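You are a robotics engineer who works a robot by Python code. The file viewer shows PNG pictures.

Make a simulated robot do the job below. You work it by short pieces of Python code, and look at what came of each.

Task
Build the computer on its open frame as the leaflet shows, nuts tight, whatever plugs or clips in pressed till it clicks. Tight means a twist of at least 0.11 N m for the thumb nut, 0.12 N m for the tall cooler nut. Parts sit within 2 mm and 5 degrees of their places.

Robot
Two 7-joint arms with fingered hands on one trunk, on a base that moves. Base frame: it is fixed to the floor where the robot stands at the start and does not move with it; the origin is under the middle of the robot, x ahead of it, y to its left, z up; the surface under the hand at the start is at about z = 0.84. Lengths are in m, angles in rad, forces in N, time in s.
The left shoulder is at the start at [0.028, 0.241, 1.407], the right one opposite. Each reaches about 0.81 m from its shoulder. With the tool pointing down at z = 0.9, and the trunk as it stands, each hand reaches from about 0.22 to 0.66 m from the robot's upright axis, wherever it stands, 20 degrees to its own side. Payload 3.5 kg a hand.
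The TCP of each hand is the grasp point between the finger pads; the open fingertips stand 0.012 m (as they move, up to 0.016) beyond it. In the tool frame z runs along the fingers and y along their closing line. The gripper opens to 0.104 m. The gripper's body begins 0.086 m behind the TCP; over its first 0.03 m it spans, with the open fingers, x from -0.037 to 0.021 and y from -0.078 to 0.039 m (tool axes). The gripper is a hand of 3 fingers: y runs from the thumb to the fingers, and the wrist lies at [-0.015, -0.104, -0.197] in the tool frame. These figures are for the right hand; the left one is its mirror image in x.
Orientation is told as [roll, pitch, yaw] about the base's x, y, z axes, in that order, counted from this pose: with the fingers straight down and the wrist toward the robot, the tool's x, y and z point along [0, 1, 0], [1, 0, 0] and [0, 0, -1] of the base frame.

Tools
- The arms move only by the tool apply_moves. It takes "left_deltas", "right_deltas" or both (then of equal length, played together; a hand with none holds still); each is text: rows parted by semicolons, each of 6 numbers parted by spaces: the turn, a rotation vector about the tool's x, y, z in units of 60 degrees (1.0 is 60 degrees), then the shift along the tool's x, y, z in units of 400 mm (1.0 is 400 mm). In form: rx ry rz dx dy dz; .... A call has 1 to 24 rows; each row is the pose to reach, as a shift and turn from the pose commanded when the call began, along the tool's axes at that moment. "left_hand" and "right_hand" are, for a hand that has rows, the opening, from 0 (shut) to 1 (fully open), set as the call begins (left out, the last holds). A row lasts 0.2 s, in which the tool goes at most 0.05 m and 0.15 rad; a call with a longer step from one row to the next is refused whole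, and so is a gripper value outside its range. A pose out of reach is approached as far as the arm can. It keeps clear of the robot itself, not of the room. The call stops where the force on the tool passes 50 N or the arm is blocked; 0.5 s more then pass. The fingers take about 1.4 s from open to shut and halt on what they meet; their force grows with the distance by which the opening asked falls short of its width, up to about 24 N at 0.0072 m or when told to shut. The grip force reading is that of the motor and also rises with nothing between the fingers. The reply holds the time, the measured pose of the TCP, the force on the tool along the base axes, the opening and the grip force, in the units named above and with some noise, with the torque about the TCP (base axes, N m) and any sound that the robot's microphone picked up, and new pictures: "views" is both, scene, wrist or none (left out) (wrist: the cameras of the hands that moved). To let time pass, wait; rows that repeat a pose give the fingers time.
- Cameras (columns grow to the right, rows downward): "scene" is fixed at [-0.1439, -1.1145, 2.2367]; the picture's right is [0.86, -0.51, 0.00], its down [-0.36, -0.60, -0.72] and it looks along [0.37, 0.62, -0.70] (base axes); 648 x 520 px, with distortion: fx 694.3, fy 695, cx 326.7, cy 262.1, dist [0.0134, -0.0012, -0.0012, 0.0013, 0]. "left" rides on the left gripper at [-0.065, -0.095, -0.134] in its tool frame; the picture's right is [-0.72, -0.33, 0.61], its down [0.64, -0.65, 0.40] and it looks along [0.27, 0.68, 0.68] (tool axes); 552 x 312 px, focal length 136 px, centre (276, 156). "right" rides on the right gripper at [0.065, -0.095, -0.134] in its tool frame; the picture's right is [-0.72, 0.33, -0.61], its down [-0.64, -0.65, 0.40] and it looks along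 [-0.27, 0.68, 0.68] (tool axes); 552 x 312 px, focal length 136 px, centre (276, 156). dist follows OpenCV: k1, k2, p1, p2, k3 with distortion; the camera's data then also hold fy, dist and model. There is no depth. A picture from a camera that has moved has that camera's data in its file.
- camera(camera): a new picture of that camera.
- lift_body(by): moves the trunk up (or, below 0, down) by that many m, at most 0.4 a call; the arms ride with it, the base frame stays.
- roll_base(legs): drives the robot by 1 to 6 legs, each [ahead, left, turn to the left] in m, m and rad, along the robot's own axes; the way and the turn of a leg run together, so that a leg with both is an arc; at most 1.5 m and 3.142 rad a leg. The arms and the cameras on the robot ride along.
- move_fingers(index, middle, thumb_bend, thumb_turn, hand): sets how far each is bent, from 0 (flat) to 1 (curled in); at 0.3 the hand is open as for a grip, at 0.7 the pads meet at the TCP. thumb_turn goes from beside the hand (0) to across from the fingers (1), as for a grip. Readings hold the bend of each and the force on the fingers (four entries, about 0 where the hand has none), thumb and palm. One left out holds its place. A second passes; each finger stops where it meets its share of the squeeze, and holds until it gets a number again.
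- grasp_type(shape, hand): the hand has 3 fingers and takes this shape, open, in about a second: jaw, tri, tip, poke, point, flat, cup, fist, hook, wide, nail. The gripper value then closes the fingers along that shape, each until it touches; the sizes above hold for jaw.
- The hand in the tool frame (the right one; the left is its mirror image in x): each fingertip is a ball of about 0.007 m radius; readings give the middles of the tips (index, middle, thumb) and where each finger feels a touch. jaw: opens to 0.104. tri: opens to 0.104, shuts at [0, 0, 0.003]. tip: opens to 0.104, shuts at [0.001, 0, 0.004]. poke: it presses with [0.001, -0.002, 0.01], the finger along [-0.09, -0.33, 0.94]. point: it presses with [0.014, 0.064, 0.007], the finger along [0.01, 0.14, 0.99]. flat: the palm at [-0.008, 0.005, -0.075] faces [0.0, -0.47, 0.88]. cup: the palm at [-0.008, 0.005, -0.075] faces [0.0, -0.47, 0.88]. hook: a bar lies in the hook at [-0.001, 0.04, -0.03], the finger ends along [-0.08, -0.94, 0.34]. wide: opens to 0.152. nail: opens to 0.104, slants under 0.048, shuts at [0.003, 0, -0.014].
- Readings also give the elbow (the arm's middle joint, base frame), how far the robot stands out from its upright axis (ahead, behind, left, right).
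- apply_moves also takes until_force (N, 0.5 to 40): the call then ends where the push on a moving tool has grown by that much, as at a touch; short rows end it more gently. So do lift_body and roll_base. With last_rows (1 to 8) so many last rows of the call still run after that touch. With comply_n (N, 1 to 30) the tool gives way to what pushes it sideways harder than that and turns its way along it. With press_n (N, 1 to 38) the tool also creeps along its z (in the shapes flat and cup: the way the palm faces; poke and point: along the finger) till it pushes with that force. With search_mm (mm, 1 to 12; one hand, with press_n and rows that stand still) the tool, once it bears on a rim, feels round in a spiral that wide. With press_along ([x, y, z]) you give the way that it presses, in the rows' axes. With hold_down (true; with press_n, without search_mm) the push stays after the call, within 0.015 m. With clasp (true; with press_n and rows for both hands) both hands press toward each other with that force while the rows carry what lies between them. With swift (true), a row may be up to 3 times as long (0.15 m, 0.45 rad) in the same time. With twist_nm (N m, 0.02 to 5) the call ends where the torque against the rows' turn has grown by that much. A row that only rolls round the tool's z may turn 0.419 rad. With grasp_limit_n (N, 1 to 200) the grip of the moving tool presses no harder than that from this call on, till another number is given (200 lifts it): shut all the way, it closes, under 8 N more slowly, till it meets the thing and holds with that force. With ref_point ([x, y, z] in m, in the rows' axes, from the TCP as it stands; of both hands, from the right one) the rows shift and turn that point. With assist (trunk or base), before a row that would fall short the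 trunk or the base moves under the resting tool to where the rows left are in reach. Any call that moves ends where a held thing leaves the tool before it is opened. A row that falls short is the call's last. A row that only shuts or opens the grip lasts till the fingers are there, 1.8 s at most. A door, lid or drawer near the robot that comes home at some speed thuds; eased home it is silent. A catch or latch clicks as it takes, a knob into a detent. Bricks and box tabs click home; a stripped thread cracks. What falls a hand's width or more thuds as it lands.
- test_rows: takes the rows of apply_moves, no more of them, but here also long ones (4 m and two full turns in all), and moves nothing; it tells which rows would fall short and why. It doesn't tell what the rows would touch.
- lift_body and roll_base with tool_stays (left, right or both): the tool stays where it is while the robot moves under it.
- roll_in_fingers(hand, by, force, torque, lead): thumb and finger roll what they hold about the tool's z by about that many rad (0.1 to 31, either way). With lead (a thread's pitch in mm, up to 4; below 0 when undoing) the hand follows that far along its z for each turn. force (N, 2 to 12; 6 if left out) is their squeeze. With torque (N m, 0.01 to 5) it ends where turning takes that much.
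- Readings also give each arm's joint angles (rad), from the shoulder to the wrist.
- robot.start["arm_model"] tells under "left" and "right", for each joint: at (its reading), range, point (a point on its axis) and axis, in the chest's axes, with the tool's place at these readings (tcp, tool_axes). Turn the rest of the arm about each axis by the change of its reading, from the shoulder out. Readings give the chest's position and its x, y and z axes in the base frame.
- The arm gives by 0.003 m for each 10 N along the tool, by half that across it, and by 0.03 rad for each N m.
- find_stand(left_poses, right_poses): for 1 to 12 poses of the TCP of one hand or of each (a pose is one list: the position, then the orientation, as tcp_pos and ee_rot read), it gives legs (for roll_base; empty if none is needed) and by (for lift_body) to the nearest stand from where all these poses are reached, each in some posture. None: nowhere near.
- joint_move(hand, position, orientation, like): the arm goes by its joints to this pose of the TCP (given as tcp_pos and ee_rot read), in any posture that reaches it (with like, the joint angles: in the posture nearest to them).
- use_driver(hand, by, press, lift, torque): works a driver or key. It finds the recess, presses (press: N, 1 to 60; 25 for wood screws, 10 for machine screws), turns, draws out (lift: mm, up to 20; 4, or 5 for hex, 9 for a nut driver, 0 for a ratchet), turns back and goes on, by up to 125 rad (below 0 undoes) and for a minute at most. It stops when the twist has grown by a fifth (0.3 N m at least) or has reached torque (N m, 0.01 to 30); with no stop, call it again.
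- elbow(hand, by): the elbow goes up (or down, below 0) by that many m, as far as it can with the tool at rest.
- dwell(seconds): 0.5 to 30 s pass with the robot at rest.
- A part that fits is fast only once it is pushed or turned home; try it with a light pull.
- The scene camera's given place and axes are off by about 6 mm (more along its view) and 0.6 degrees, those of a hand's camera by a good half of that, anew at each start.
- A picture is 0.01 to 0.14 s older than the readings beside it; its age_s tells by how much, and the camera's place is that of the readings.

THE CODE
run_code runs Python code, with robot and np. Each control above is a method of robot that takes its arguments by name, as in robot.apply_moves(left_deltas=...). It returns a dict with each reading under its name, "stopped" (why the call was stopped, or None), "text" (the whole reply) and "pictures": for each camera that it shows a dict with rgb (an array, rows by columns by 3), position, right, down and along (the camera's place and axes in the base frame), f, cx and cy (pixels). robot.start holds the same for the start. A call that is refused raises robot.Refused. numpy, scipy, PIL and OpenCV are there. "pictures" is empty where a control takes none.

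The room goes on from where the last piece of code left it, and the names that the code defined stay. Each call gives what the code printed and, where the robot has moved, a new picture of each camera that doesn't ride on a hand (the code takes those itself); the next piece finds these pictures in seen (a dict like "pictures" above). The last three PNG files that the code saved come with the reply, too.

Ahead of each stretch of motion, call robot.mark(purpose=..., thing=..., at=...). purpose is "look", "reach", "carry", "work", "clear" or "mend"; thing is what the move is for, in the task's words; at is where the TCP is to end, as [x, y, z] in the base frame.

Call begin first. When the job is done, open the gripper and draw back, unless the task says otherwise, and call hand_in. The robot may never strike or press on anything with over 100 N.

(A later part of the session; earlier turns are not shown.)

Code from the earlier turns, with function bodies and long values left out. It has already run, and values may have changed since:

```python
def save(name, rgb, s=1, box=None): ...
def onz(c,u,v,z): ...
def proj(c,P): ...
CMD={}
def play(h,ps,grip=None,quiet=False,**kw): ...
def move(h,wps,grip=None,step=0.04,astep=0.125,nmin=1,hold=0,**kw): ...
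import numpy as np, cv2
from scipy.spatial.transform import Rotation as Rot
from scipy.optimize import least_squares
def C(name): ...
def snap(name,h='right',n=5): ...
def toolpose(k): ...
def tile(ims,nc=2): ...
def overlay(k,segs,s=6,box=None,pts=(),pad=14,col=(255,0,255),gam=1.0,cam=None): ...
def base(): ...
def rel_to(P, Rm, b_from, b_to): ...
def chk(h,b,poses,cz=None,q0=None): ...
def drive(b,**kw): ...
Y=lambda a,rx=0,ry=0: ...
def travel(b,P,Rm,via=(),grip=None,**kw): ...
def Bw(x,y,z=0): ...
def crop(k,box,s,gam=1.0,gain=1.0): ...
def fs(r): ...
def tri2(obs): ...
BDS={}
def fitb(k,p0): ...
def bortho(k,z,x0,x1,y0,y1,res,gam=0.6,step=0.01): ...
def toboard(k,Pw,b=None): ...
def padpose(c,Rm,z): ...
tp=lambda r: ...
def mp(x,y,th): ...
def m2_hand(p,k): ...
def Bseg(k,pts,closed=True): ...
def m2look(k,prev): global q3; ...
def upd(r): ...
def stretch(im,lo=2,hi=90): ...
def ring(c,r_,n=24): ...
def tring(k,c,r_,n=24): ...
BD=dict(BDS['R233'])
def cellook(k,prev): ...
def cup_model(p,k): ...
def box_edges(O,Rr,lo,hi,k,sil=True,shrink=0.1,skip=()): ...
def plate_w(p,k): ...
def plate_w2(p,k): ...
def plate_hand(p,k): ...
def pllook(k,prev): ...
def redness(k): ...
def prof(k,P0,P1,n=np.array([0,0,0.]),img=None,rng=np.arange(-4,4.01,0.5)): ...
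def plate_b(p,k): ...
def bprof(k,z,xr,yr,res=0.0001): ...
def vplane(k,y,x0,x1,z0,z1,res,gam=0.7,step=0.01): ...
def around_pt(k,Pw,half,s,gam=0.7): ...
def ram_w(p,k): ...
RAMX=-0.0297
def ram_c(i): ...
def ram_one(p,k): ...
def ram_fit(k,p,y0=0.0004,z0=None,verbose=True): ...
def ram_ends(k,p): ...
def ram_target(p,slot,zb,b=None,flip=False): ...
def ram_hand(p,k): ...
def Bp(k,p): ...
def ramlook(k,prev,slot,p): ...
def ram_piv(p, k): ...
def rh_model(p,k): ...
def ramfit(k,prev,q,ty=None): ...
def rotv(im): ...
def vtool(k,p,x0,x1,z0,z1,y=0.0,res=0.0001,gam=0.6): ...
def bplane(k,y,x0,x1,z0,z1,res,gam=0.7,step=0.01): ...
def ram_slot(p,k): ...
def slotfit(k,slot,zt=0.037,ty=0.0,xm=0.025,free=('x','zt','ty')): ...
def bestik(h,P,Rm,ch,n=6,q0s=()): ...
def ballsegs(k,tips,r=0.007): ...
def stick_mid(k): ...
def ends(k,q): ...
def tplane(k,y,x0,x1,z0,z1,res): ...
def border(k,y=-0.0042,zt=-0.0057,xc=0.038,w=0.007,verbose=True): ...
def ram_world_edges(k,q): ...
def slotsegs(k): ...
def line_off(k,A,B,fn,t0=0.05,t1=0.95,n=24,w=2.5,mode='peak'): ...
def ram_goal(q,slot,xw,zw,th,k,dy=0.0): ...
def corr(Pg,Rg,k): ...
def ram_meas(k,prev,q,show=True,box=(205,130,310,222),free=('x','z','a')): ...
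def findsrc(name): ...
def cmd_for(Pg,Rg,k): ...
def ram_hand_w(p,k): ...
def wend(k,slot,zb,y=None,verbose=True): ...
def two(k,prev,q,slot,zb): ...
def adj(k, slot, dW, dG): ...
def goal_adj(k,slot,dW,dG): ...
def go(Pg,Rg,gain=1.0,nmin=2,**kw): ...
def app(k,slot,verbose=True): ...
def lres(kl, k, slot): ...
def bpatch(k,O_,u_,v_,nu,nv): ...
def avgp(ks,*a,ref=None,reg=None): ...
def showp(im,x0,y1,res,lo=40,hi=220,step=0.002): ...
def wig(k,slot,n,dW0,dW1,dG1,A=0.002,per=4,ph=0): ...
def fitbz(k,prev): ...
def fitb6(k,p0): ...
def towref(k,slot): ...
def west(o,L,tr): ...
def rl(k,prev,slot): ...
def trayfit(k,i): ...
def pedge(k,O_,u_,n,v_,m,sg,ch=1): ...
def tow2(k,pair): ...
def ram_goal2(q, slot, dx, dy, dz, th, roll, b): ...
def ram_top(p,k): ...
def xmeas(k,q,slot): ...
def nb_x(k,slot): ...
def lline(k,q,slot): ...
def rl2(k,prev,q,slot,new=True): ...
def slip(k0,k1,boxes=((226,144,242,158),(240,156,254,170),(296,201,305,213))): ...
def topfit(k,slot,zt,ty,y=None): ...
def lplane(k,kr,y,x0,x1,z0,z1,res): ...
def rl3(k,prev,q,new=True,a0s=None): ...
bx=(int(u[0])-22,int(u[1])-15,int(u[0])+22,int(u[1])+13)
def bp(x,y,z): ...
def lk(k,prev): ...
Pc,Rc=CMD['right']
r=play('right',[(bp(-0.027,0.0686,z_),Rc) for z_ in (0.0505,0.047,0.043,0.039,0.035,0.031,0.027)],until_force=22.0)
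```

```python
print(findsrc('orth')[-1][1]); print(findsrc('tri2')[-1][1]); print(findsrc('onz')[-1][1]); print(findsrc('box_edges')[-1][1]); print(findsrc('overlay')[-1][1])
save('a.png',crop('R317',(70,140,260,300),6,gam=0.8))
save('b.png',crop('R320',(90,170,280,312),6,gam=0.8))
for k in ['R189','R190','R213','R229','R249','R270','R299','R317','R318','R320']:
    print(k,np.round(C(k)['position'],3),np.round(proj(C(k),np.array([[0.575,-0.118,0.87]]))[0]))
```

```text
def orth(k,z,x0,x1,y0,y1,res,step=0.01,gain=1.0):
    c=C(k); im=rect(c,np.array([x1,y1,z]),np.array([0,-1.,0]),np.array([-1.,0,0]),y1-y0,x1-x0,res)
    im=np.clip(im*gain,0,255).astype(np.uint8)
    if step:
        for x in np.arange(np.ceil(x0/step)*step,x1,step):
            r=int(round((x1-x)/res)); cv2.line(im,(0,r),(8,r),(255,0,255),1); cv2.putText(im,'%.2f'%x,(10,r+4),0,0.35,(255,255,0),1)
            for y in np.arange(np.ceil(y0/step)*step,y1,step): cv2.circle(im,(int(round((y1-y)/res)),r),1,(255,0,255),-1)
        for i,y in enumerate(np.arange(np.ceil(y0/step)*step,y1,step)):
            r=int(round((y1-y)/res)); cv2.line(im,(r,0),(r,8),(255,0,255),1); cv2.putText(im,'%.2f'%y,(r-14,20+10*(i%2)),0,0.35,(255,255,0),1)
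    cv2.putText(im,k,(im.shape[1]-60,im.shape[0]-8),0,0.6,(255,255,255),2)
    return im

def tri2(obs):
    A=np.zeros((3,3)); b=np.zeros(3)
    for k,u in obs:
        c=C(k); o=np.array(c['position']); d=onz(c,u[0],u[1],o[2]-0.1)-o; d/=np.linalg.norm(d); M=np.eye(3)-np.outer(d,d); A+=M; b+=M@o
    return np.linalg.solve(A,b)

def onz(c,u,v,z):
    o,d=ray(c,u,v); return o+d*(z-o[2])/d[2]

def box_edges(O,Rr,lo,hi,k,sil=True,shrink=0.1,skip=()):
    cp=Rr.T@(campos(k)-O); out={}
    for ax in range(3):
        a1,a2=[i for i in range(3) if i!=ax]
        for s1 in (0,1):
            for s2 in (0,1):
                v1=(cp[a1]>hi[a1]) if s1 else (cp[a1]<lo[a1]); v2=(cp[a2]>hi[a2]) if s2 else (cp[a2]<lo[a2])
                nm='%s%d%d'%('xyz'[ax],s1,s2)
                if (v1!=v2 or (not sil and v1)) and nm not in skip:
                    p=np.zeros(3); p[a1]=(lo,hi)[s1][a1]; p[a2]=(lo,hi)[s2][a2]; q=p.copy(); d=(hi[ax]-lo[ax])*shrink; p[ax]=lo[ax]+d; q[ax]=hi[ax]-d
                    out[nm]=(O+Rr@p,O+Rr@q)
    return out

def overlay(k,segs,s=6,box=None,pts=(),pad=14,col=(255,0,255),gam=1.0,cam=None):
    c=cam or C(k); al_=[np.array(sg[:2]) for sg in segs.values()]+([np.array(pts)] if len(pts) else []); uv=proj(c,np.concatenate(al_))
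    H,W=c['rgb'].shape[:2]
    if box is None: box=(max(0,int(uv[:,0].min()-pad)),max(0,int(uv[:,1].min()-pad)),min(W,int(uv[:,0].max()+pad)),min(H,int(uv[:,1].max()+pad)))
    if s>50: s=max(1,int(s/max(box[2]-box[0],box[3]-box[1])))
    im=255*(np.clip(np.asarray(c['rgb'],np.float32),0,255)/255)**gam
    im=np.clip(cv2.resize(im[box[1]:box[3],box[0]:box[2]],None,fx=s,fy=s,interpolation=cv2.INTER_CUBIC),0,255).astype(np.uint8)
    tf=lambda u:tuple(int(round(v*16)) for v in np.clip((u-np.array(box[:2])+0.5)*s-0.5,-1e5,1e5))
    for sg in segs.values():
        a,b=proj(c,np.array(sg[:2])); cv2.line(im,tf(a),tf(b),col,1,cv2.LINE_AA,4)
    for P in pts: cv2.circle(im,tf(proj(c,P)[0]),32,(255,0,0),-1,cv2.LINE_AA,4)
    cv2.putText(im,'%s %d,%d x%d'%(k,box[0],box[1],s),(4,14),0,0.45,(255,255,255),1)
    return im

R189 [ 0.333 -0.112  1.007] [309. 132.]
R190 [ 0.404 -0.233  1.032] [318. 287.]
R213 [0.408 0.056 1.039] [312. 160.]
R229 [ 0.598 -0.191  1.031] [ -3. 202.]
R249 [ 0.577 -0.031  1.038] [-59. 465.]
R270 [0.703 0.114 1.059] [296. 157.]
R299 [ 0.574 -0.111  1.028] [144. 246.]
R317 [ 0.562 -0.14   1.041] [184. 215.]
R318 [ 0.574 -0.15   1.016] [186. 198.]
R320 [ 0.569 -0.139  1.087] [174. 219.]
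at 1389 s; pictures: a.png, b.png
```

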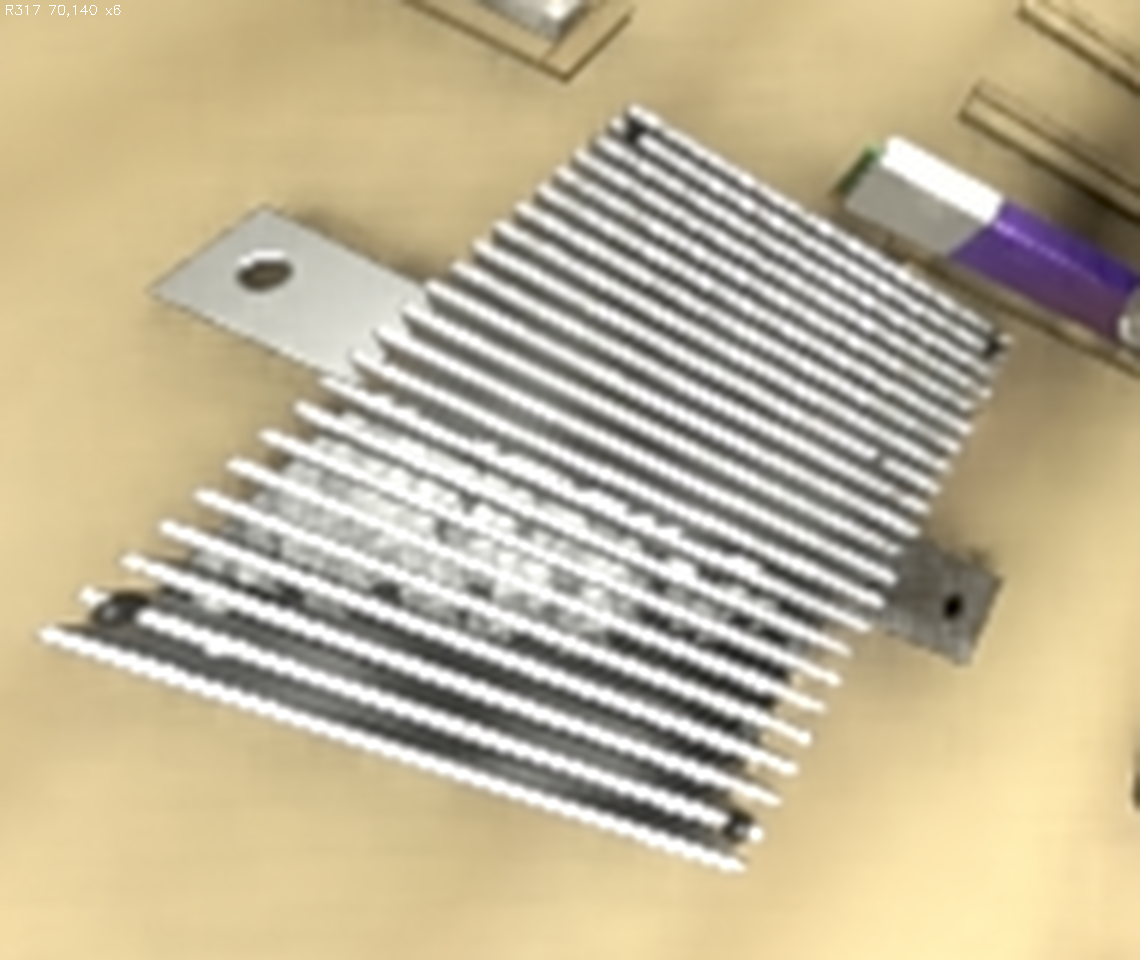

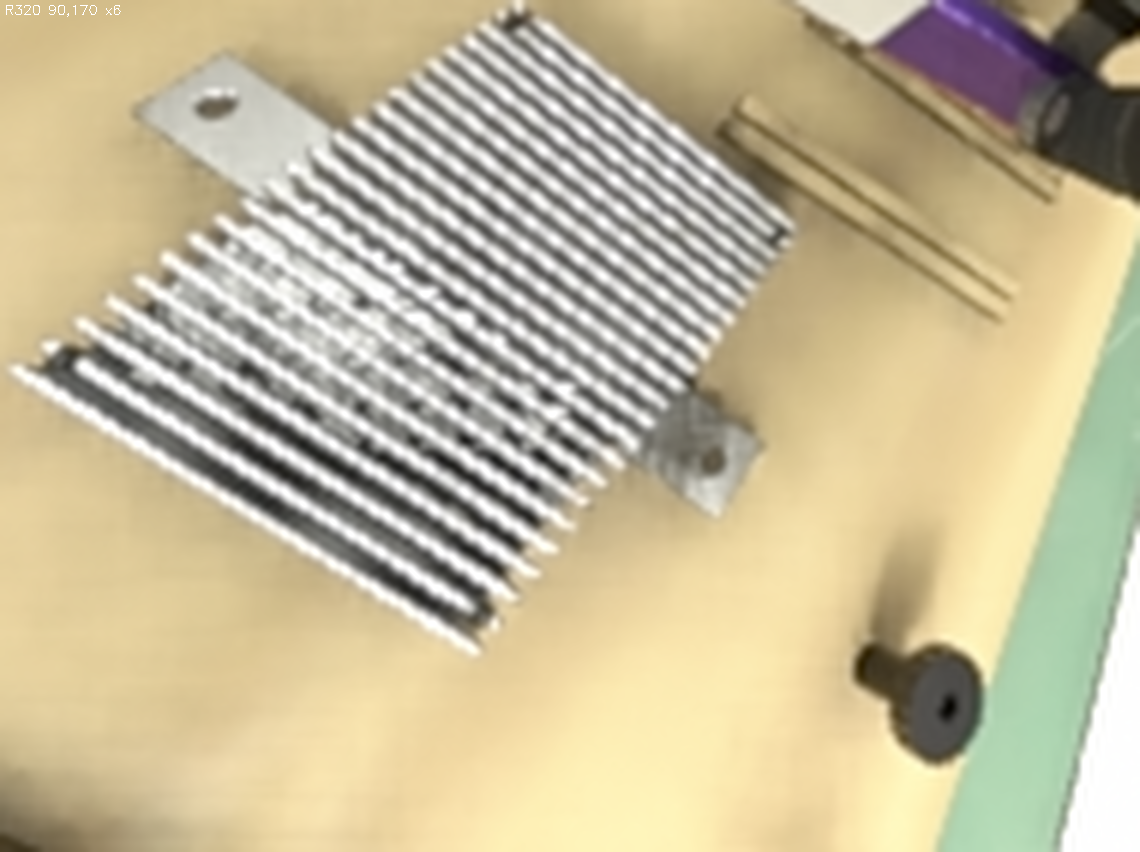

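```python
def px(box0,s,u,v): return np.array([box0[0]+(u+0.5)/s-0.5,box0[1]+(v+0.5)/s-0.5])
A={'c1':(632,107),'c2':(1008,340),'c3':(743,868),'c4':(42,634),'h1':(265,272),'h2':(952,604),'l1':(266,203),'l2':(150,292),'l3':(1002,578),'l4':(968,664),'p4':(118,607),'p3':(738,825)}
B={'c1':(520,5),'c2':(795,235),'c3':(480,653),'c4':(12,370),'h1':(216,102),'h2':(711,459),'l1':(226,52),'l2':(133,110),'l3':(765,445),'l4':(718,518),'p4':(62,360),'p3':(482,615)}
for n in A:
    print(n,np.round(tri2([('R317',px((70,140),6,*A[n])),('R320',px((90,170),6,*B[n]))]),4))
ims=[]
for k in ['R189','R213','R270','R299']:
    u=proj(C(k),np.array([[0.575,-0.118,0.87]]))[0]; w=45 if k!='R299' else 90
    ims.append(crop(k,(int(u[0])-w,int(u[1])-int(w*0.7),int(u[0])+w,min(312,int(u[1])+int(w*0.7))),800/(2*w),gam=0.8))
save('a.png',tile(ims))
```

```text
c1 [ 0.5367 -0.0716  0.8752]
c2 [ 0.6158 -0.0828  0.8804]
c3 [ 0.6071 -0.1618  0.8858]
c4 [ 0.5336 -0.1516  0.9073]
h1 [ 0.5016 -0.1068  0.8231]
h2 [ 0.6309 -0.1254  0.8619]
l1 [ 0.5023 -0.102   0.8504]
l2 [ 0.4958 -0.1161  0.8335]
l3 [ 0.6439 -0.1177  0.8505]
l4 [ 0.641  -0.1334  0.8552]
p4 [ 0.535  -0.1494  0.8989]
p3 [ 0.6036 -0.1577  0.8876]
at 1389 s; pictures: a.png
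```

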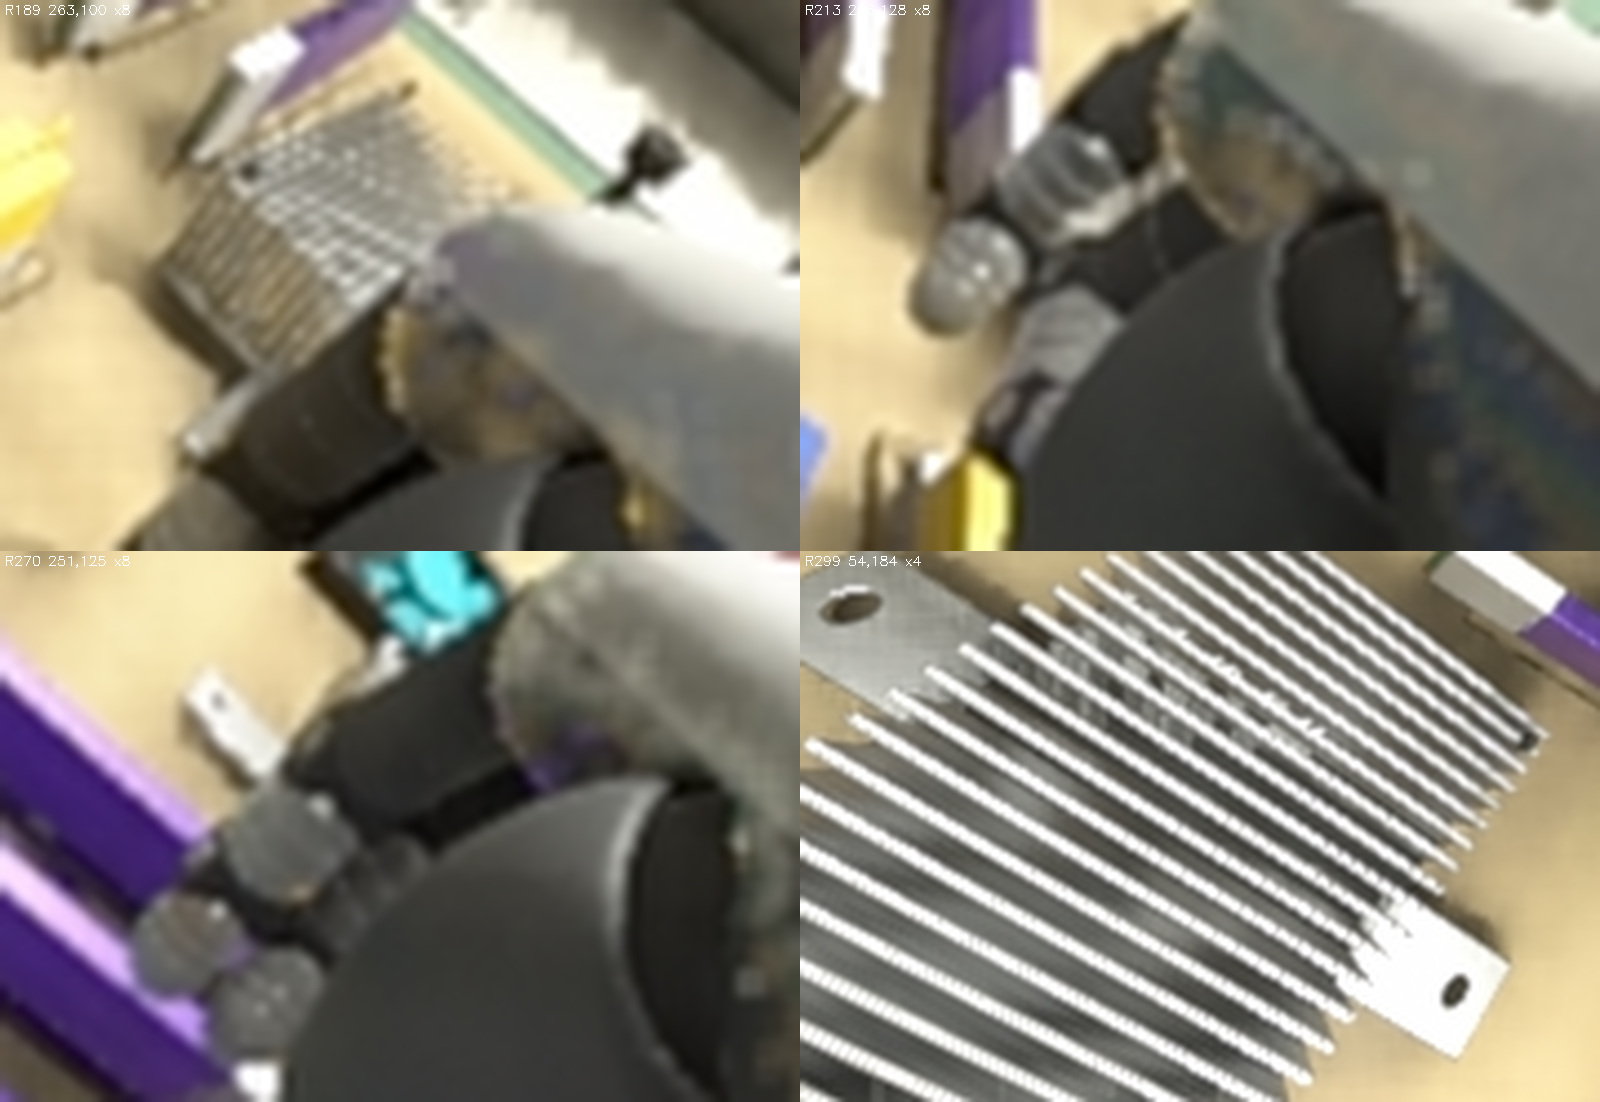

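```python
def cool_pts(p):
    D=Rot.from_euler('z',p['a']).as_matrix(); O=np.array([p['x'],p['y'],0]); W=lambda *v:O+D@np.array(v)
    hx,hy,zt,L,w,zl,hh=[p[n] for n in ('hx','hy','zt','L','w','zl','hh')]
    return {'c1':W(-hx,hy,zt),'c2':W(hx,hy,zt),'c3':W(hx,-hy,zt),'c4':W(-hx,-hy,zt),'h1':W(-hh,0,zl),'h2':W(hh,0,zl),'l1':W(-L,w,zl),'l2':W(-L,-w,zl),'l3':W(L,w,zl),'l4':W(L,-w,zl),
            'p4':W(-p['pg'],-p['pg'],zt+0.002),'p3':W(p['pg'],-p['pg'],zt+0.002),'p1':W(-p['pg'],p['pg'],zt+0.002),'p2':W(p['pg'],p['pg'],zt+0.002)}
obs=[('R317',n,px((70,140),6,*A[n])) for n in A]+[('R320',n,px((90,170),6,*B[n])) for n in B]
s_=800/180
for n,u in {'h1':(850-800,603-552),'h2':(1454-800,990-552),'c2':(1548-800,735-552),'l3':(1511-800,965-552),'l4':(1459-800,1060-552),'p2':(1526-800,739-552)}.items(): obs.append(('R299',n,px((54,184),s_,*u)))
pc=dict(x=0.573,y=-0.118,a=-0.12,hx=0.04,hy=0.04,zt=0.888,L=0.071,w=0.009,zl=0.852,hh=0.062,pg=0.036)
names=list(pc)
def res(v):
    p=dict(zip(names,v)); P=cool_pts(p)
    return np.concatenate([proj(C(k),P[n][None])[0]-u for k,n,u in obs])
s=least_squares(res,[pc[n] for n in names],x_scale=1e-3,loss='soft_l1',f_scale=0.5); pc=dict(zip(names,s.x)); print({n:round(v,4) for n,v in pc.items()},np.abs(s.fun).mean(), np.sqrt(np.diag(np.linalg.inv(s.jac.T@s.jac))).round(4)*0.4)
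def cool_model(p,k=None):
    P=cool_pts(p); return {a+b:(P[a],P[b]) for a,b in [('c1','c2'),('c2','c3'),('c3','c4'),('c4','c1'),('l1','l2'),('l3','l4'),('l1','l3'),('l2','l4')]}
ims=[overlay(k,cool_model(pc),s=800,pts=[cool_pts(pc)[n] for n in ('h1','h2','p1','p2','p3','p4')],gam=0.8) for k in ('R189','R190','R318','R270')]
save('a.png',tile(ims))
```

```text
{'x': np.float64(0.5721), 'y': np.float64(-0.1183), 'a': np.float64(-0.1082), 'hx': np.float64(0.0396), 'hy': np.float64(0.0398), 'zt': np.float64(0.8825), 'L': np.float64(0.0695), 'w': np.float64(0.0077), 'zl': np.float64(0.8557), 'hh': np.float64(0.0618), 'pg': np.float64(0.0361)} 0.38813872559745943 [0.0001 0.0001 0.0013 0.0003 0.0003 0.0012 0.0004 0.0001 0.001  0.0005 0.0002]
at 1389 s; pictures: a.png
```

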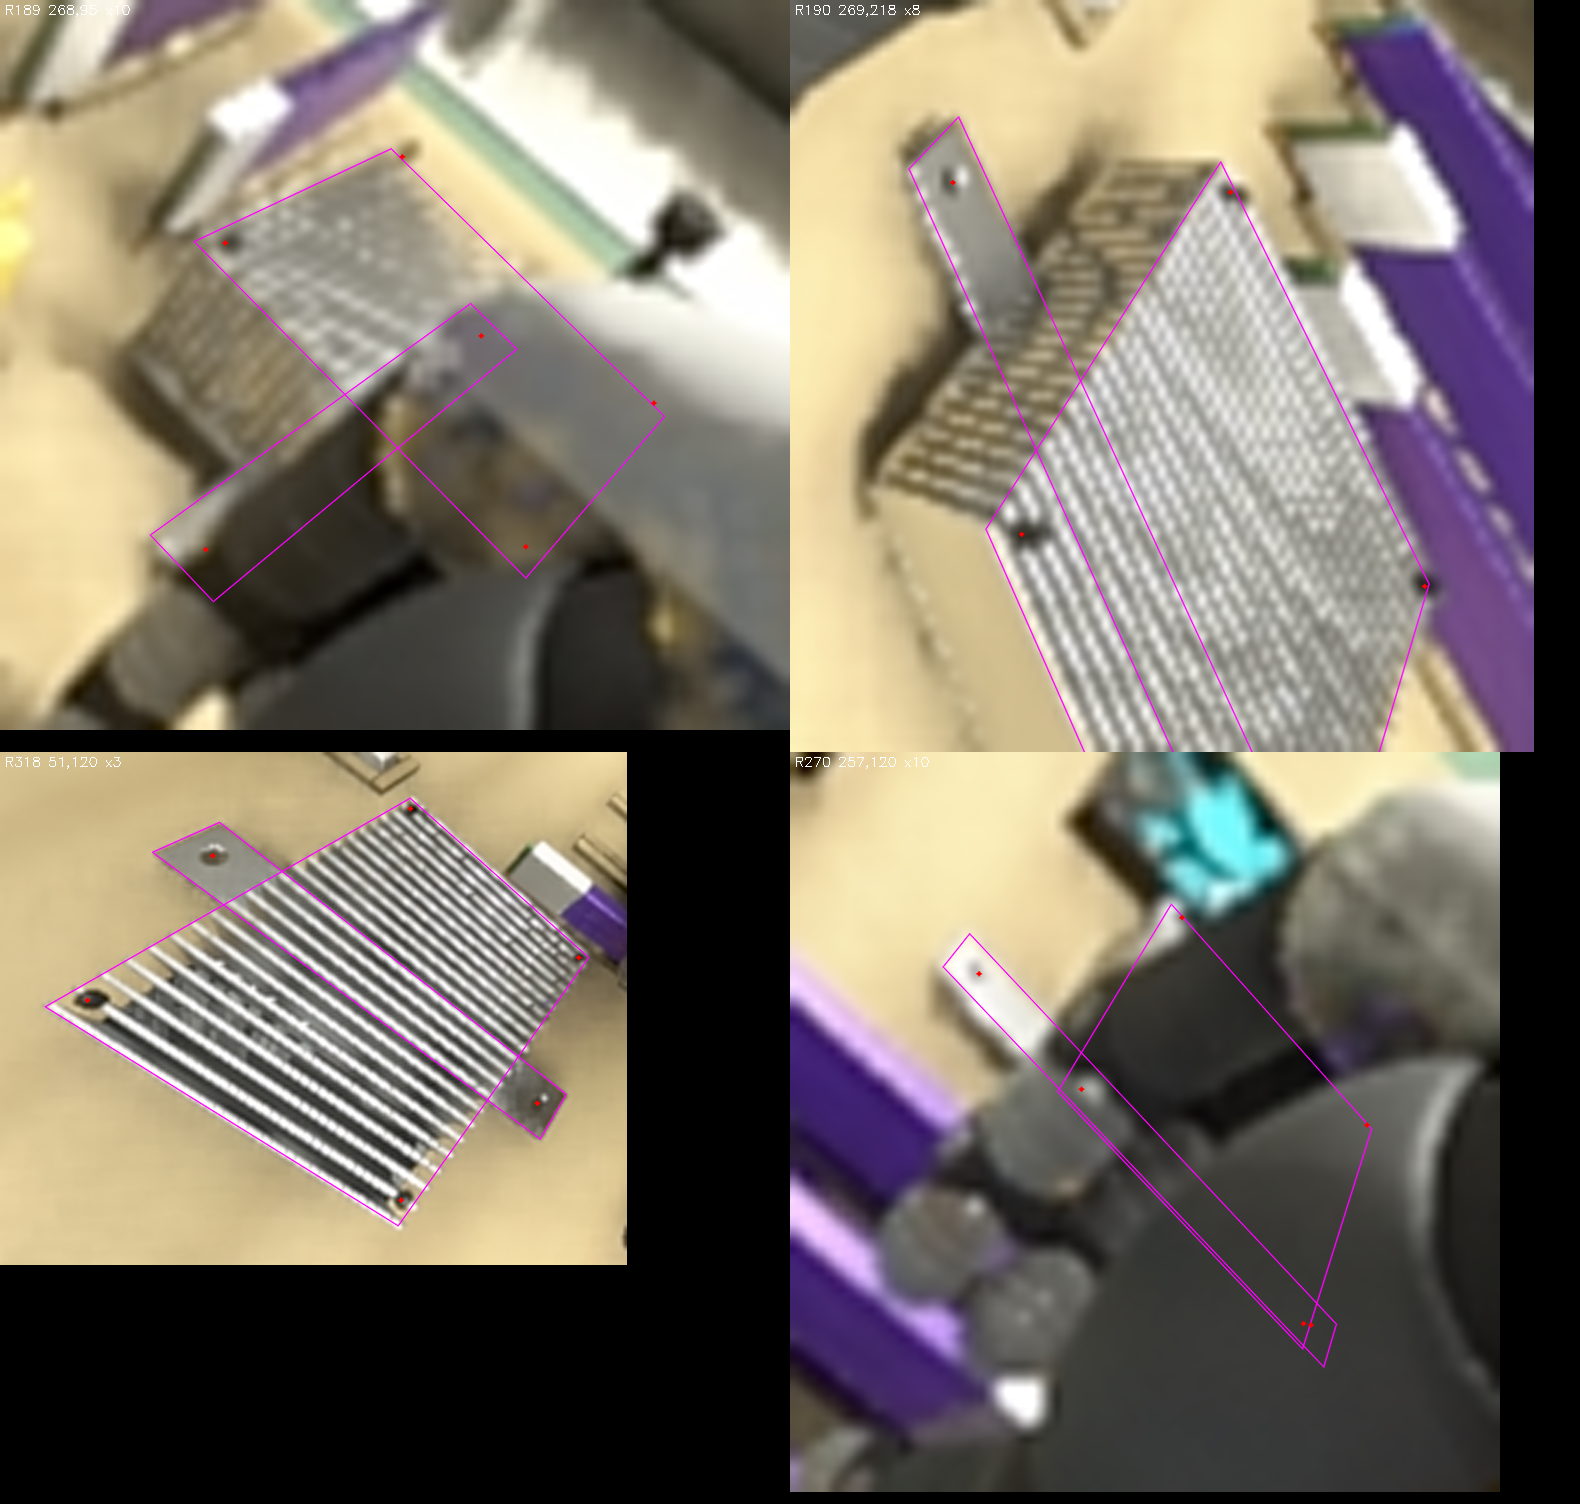

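```python
ks=['R305','R312','R315','R316','R321','R331','R336','R340']
for sx in (-0.092,0.032):
    ims=[]
    for k in ks:
        P=[Bp(k,(sx,0.004,z)) for z in (0,0.008,0.021)]; u=proj(C(k),np.array(P)); m=u.mean(0)
        if 14<m[0]<538 and 14<m[1]<298:
            ims.append(overlay(k,{},s=14,box=(int(m[0])-14,int(m[1])-14,int(m[0])+14,int(m[1])+14),pts=P,gam=0.7)); print(k,sx,(toboard(k,C(k)['position'])*1e3).round())
    save('a.png' if sx<0 else 'b.png',tile(ims,4))
```

```text
R305 -0.092 [ -95. -128.  190.]
R312 -0.092 [ -50. -140.  183.]
R315 -0.092 [-135.    4.  193.]
R316 -0.092 [-134.    5.  184.]
R321 -0.092 [-108.   -3.  229.]
R331 -0.092 [-99. -16. 187.]
R336 -0.092 [-126.  130.  203.]
R340 -0.092 [-125.  125.  194.]
R305 0.032 [ -95. -128.  190.]
R312 0.032 [ -50. -140.  183.]
R315 0.032 [-135.    4.  193.]
R316 0.032 [-134.    5.  184.]
R321 0.032 [-108.   -3.  229.]
R331 0.032 [-99. -16. 187.]
R336 0.032 [-126.  130.  203.]
R340 0.032 [-125.  125.  194.]
at 1389 s; pictures: a.png, b.png
```

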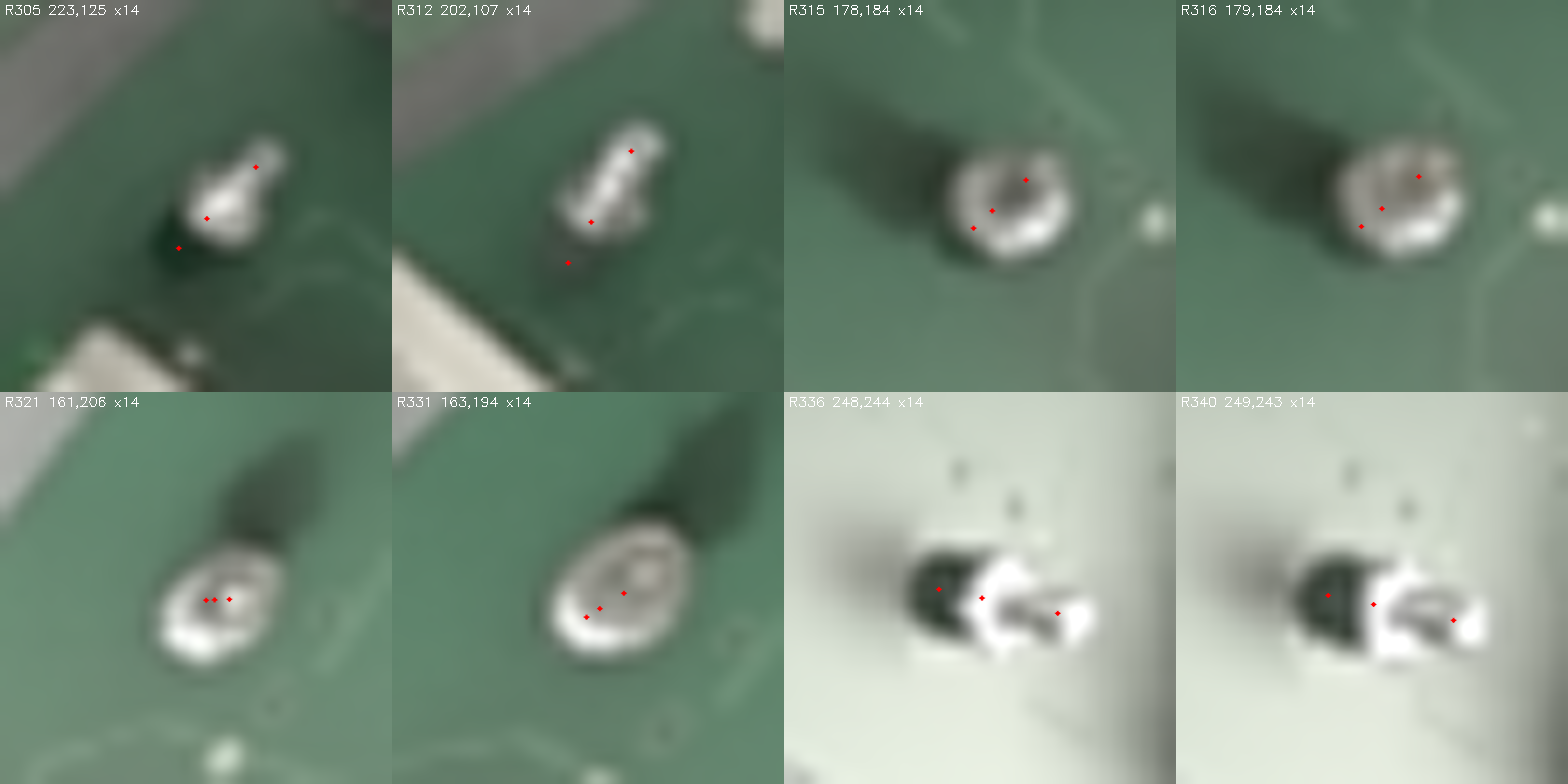

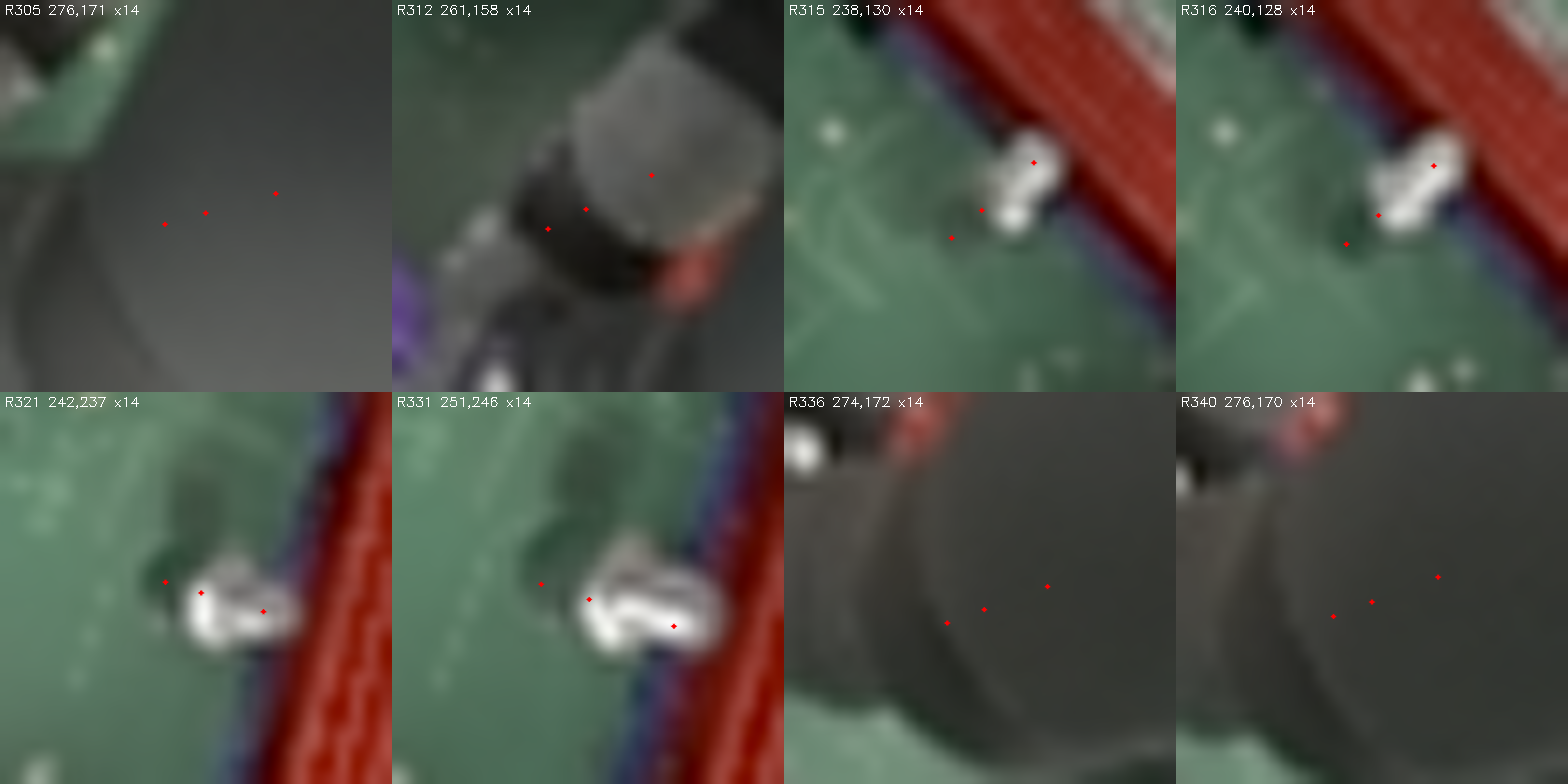

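```python
def btri(obs,x0):
    f=lambda v: np.concatenate([proj(C(k),Bp(k,v)[None])[0]-u for k,u in obs])
    s=least_squares(f,x0,x_scale=1e-3,loss='soft_l1',f_scale=0.4); return (s.x*1e3).round(1), s.fun.round(1)
B0={'R305':(223,125),'R312':(202,107),'R315':(178,184),'R316':(179,184),'R321':(161,206),'R331':(163,194),'R336':(248,244),'R340':(249,243)}
top={'R305':(268,157),'R312':(252,143),'R336':(294,225),'R340':(294,233),'R315':(258,165),'R331':(254,181)}
col={'R305':(222,208),'R312':(208,208),'R315':(226,203),'R336':(217,214),'R340':(222,219),'R331':(229,196),'R321':(220,213)}
print(btri([(k,px(B0[k],14,*u)) for k,u in top.items()],[-0.092,0.004,0.024])); print(btri([(k,px(B0[k],14,*u)) for k,u in col.items()],[-0.092,0.004,0.012]))
B1={'R315':(238,130),'R316':(240,128),'R321':(242,237),'R331':(251,246)}
top={'R315':(256,155),'R316':(266,155),'R321':(275,220),'R331':(305,225)}
col={'R315':(226,195),'R316':(226,195),'R321':(222,210),'R331':(226,205)}
for d,z in ((top,0.024),(col,0.012)):
    for k,u in d.items():
        uu=px(B1[k],14,*u); print(k,(toboard(k,onz(C(k),uu[0],uu[1],BD['z']+z))*1e3).round(1))
# reach test for the cooler pick and place
Rcl=Y(pc['a']); Pcl=np.array([pc['x'],pc['y'],0.872])
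chk('right',(0.06,0.14,0.15),[(Pcl+[0,0,0.07],Rcl),(Pcl,Rcl)])
chk('right',(0.05,0.62,0.22),[(Bw(-0.03,0.004,0.11),Y(0.02)),(Bw(-0.03,0.004,0.035),Y(0.02))])
```

```text
(array([-91.7,   4.3,  24. ]), array([ 0.2, -0.1,  0. , -0.6, -0.2, -0.4,  0.1, -0.5, -0.5,  0.1, -0.7,  1.1]))
(array([-91.8,   3.8,  11.6]), array([-0.1, -0.1,  0.2, -0.3, -0.4, -0.1,  0.2, -0.4, -0.1, -0.3, -1. ,  1.4, -0.1, -0.2]))
R315 [30.8  4.1 24. ]
R316 [31.2  4.2 24. ]
R321 [31.5  4.2 24. ]
R331 [31.8  5.1 24. ]
R315 [33.7  3.  12. ]
R316 [33.5  3.8 12. ]
R321 [32.5  3.8 12. ]
R331 [32.1  4.8 12. ]
   [ 0.572 -0.118  0.942] err 0.0 [ 0.29  0.71 -0.31  1.95  0.37 -1.42  0.72] marg 0.56 elb [ 0.24 -0.27  1.07]
   [ 0.572 -0.118  0.872] err 0.0 [ 0.21  0.66 -0.35  1.8   0.28 -1.22  0.73] marg 0.71 elb [ 0.22 -0.26  1.05]
   [0.57  0.602 0.973] err 0.0 [ 0.62  0.25 -0.66  1.81  0.08 -1.7   0.84] marg 0.31 elb [0.32 0.38 1.05]
   [0.57  0.602 0.898] err 0.0 [ 0.52  0.26 -0.71  1.68  0.01 -1.48  0.89] marg 0.53 elb [0.3  0.37 1.03]
at 1389 s; pictures: none, as the robot has not moved
```

```python
robot.mark(purpose="reach",thing="cooler",at=[0.572,-0.118,0.872])
Pc,Rc=CMD['right']; bT=np.array([0.06,0.14,0.15])
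Pm,Rm_=rel_to(np.r_[Pcl[:2],0.955],Rcl,base(),bT)
r=move('right',[(Pc+[0,0,0.025],Rc),((Pc+Pm)/2+[0,0,0.02],Rc),(Pm,Rm_)],quiet=True)
snap('R343'); fitb('R343',BDS['R342'])
r=upd(robot.grasp_type(shape='jaw',hand='right'))
r=drive(bT)
snap('R344'); save('a.png',bortho('R343',0.0355,-0.115,0.06,-0.08,0.11,0.00025))
save('b.png',overlay('R344',cool_model(pc),s=900,pts=[cool_pts(pc)[n] for n in ('h1','h2','p1','p2','p3','p4')],gam=0.8,pad=25)); fs(r)
```

```text
base [0.0595, 0.1375, 0.148] stop None
    right P [ 0.5716 -0.1195  0.9546] rpy [-0.004 -0.004 -0.108] F [0.8, 0.5, -0.8] T [0.03, 0.03, 0.0] w 0.0981 gf 0.1 [0.0, 0.1, 0.0, 0.0, 0.1, 0.0]
   tips [[5.7, 54.4, 3.8], [-11.5, 58.4, 4.8], [-0.3, -59.1, 1.5]] T [0.03, 0.03, 0.0] touch []
at 1398 s; pictures: scene, a.png, b.png
```

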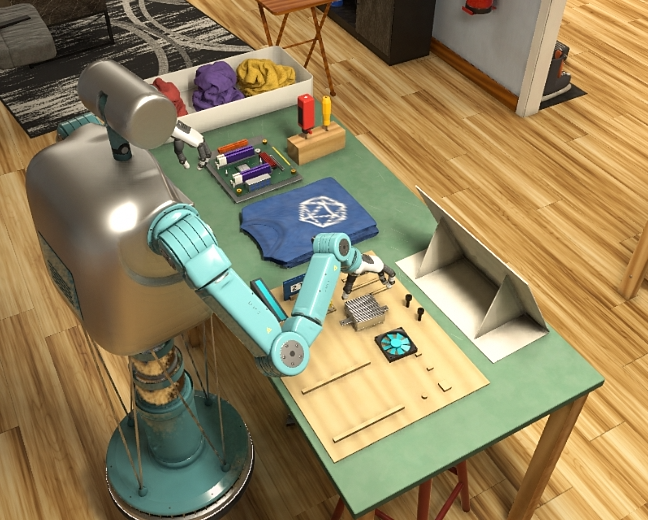

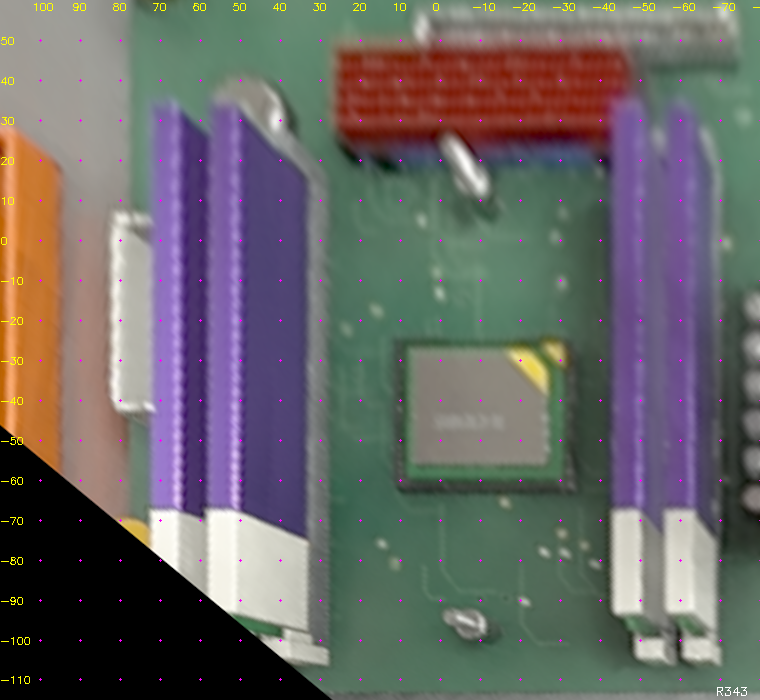

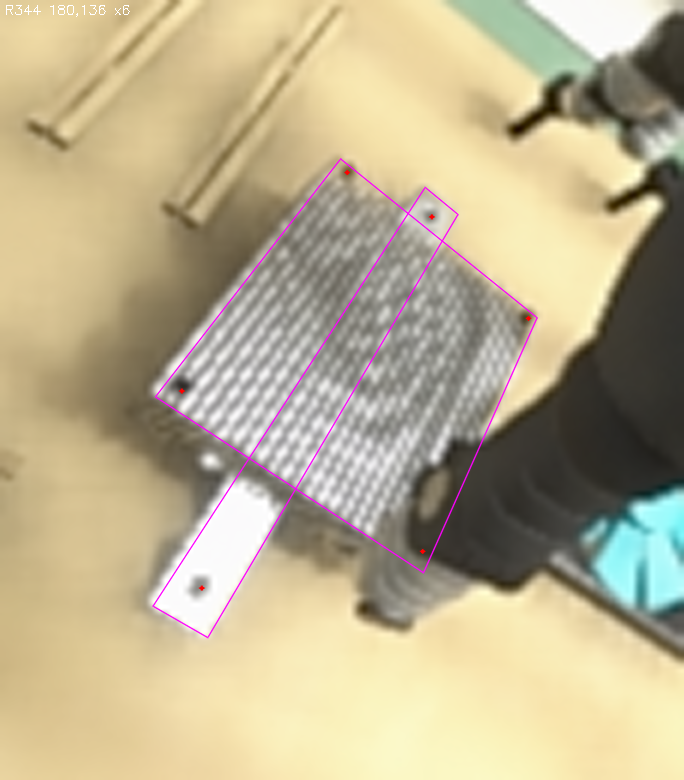

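```python
Pcl=np.array([pc['x'],pc['y']+0.0005,0.876])
r=move('right',[(Pcl+[0,0,0.03],Rcl)],step=0.03,quiet=True)
r=move('right',[(Pcl,Rcl)],step=0.012,until_force=5)
snap('R345')
save('a.png',overlay('R345',cool_model(pc),s=900,pts=[cool_pts(pc)[n] for n in ('h1','h2','p1','p2','p3','p4')],gam=0.8,pad=15))
if not r['stopped']:
    r=play('right',[CMD['right']]*4,grip=0,grasp_limit_n=18); fs(r); snap('R346')
    save('b.png',overlay('R346',cool_model(pc),s=900,pts=[cool_pts(pc)[n] for n in ('h1','h2','p1','p2','p3','p4')],gam=0.8,pad=15))
```

```text
t 1402.4 stop: None | P [ 0.5734 -0.117   0.8758] rpy [-0.004 -0.004 -0.108] F [0.1, -0.6, -0.6] T [-0.03, -0.04, -0.01] w 0.0981 gf 0.0 [0.1, 0.0, 0.0, 0.0, 0.0, 0.1]
    right joints allow a turn about the tool's z of : [3.142, -3.491]
t 1407.0 stop: None | P [ 0.5733 -0.1171  0.8761] rpy [-0.004 -0.004 -0.108] F [-0.6, 0.4, -0.8] T [0.0, 0.04, 0.01] w 0.0732 gf 17.8 [12.5, 6.4, 0.1, 0.0, 19.0, 0.0]
    left_mean force : [-0.02, 0.12, 0.33]
    right_mean force : [-0.18, 0.03, 0.02]
    right_touch : [[0.0057, 0.0417, 0.0045], [-0.0113, 0.0418, 0.0042], [-0.0003, -0.0397, 0.003]]
    right joints allow a turn about the tool's z of : [3.142, -3.491]
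   tips [[6.2, 45.7, 3.7], [-11.3, 46.0, 3.7], [0.6, -43.4, 3.3]] T [0.0, 0.04, 0.01] touch [[5.7, 41.7, 4.5], [-11.3, 41.8, 4.2], [-0.3, -39.7, 3.0]]
at 1407 s; pictures: scene, a.png, b.png
```

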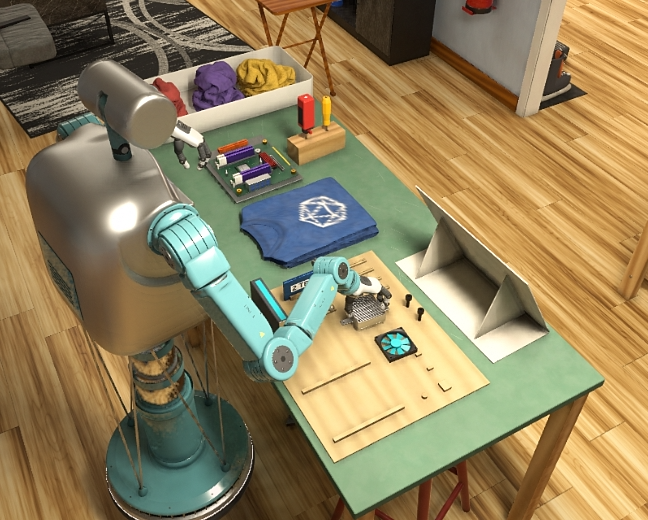

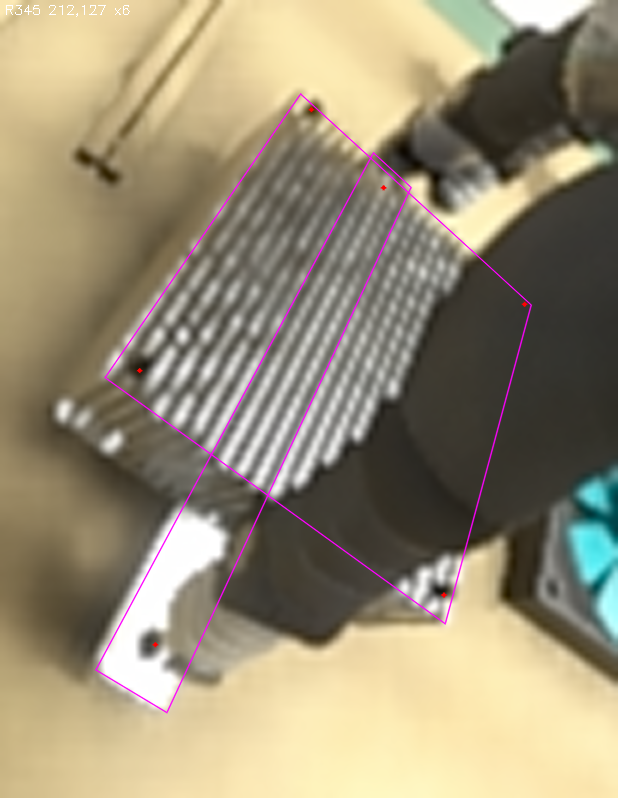

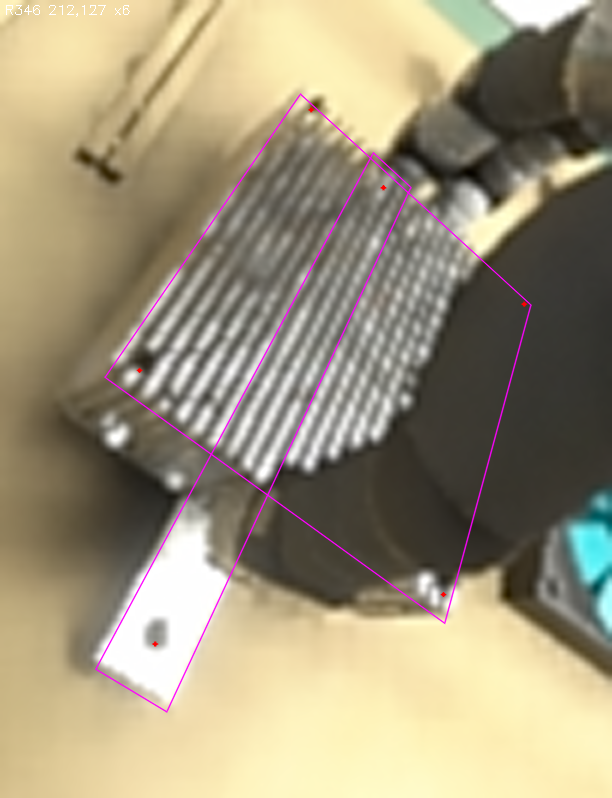

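```python
robot.mark(purpose="carry",thing="cooler",at=list(np.round(Bw(-0.03,0.004,0.038),3)))
Pc,Rc=CMD['right']
r=move('right',[(Pc+[0,0,0.02],Rc)],step=0.01); fs(r)
bF=np.array([0.05,0.62,0.22]); Ph=Bw(-0.0298-0.001,0.004,0.105); Rh=Y(0.02)
r=travel(bF,Ph,Rh,via=[(Pc+[0.004,0.005,0.09],Rc)]); fs(r)
snap('R347'); fitb('R347',BDS['R342']); print({k:round(float(BDS['R347'][k]),4) for k in 'xya'})
save('a.png',crop('R347',(150,110,330,290),6,gam=0.7))
```

```text
t 1408.5 stop: None | P [ 0.5727 -0.1171  0.8958] rpy [-0.004 -0.004 -0.108] F [1.0, -0.1, -3.3] T [0.0, -0.02, 0.01] w 0.0732 gf 18.3 [12.3, 6.2, 0.0, 0.1, 18.4, 0.0]
    right_touch : [[0.0061, 0.0412, 0.0041], [-0.0103, 0.0415, 0.0045], [-0.0001, -0.0401, 0.0034]]
    right joints allow a turn about the tool's z of : [3.316, -3.491]
   tips [[6.2, 45.7, 3.7], [-11.3, 46.0, 3.7], [0.2, -44.7, 3.2]] T [0.0, -0.02, 0.01] touch [[6.1, 41.2, 4.1], [-10.3, 41.5, 4.5], [-0.1, -40.1, 3.4]]
base [0.0543, 0.6122, 0.232] stop None
    right P [0.5672 0.598  0.9679] rpy [ 0.    -0.002  0.025] F [0.5, 0.5, -2.8] T [-0.01, 0.02, -0.02] w 0.0705 gf 18.1 [11.6, 6.4, 0.0, 0.1, 18.1, 0.0]
   tips [[6.2, 45.7, 3.7], [-12.1, 46.4, 4.1], [0.5, -43.3, 3.1]] T [-0.01, 0.02, -0.02] touch [[6.4, 40.8, 4.1], [-12.4, 40.3, 3.7], [1.0, -38.6, 2.8]]
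{'x': 0.6006, 'y': 0.6001, 'a': 0.0173}
at 1413 s; pictures: scene, a.png
```

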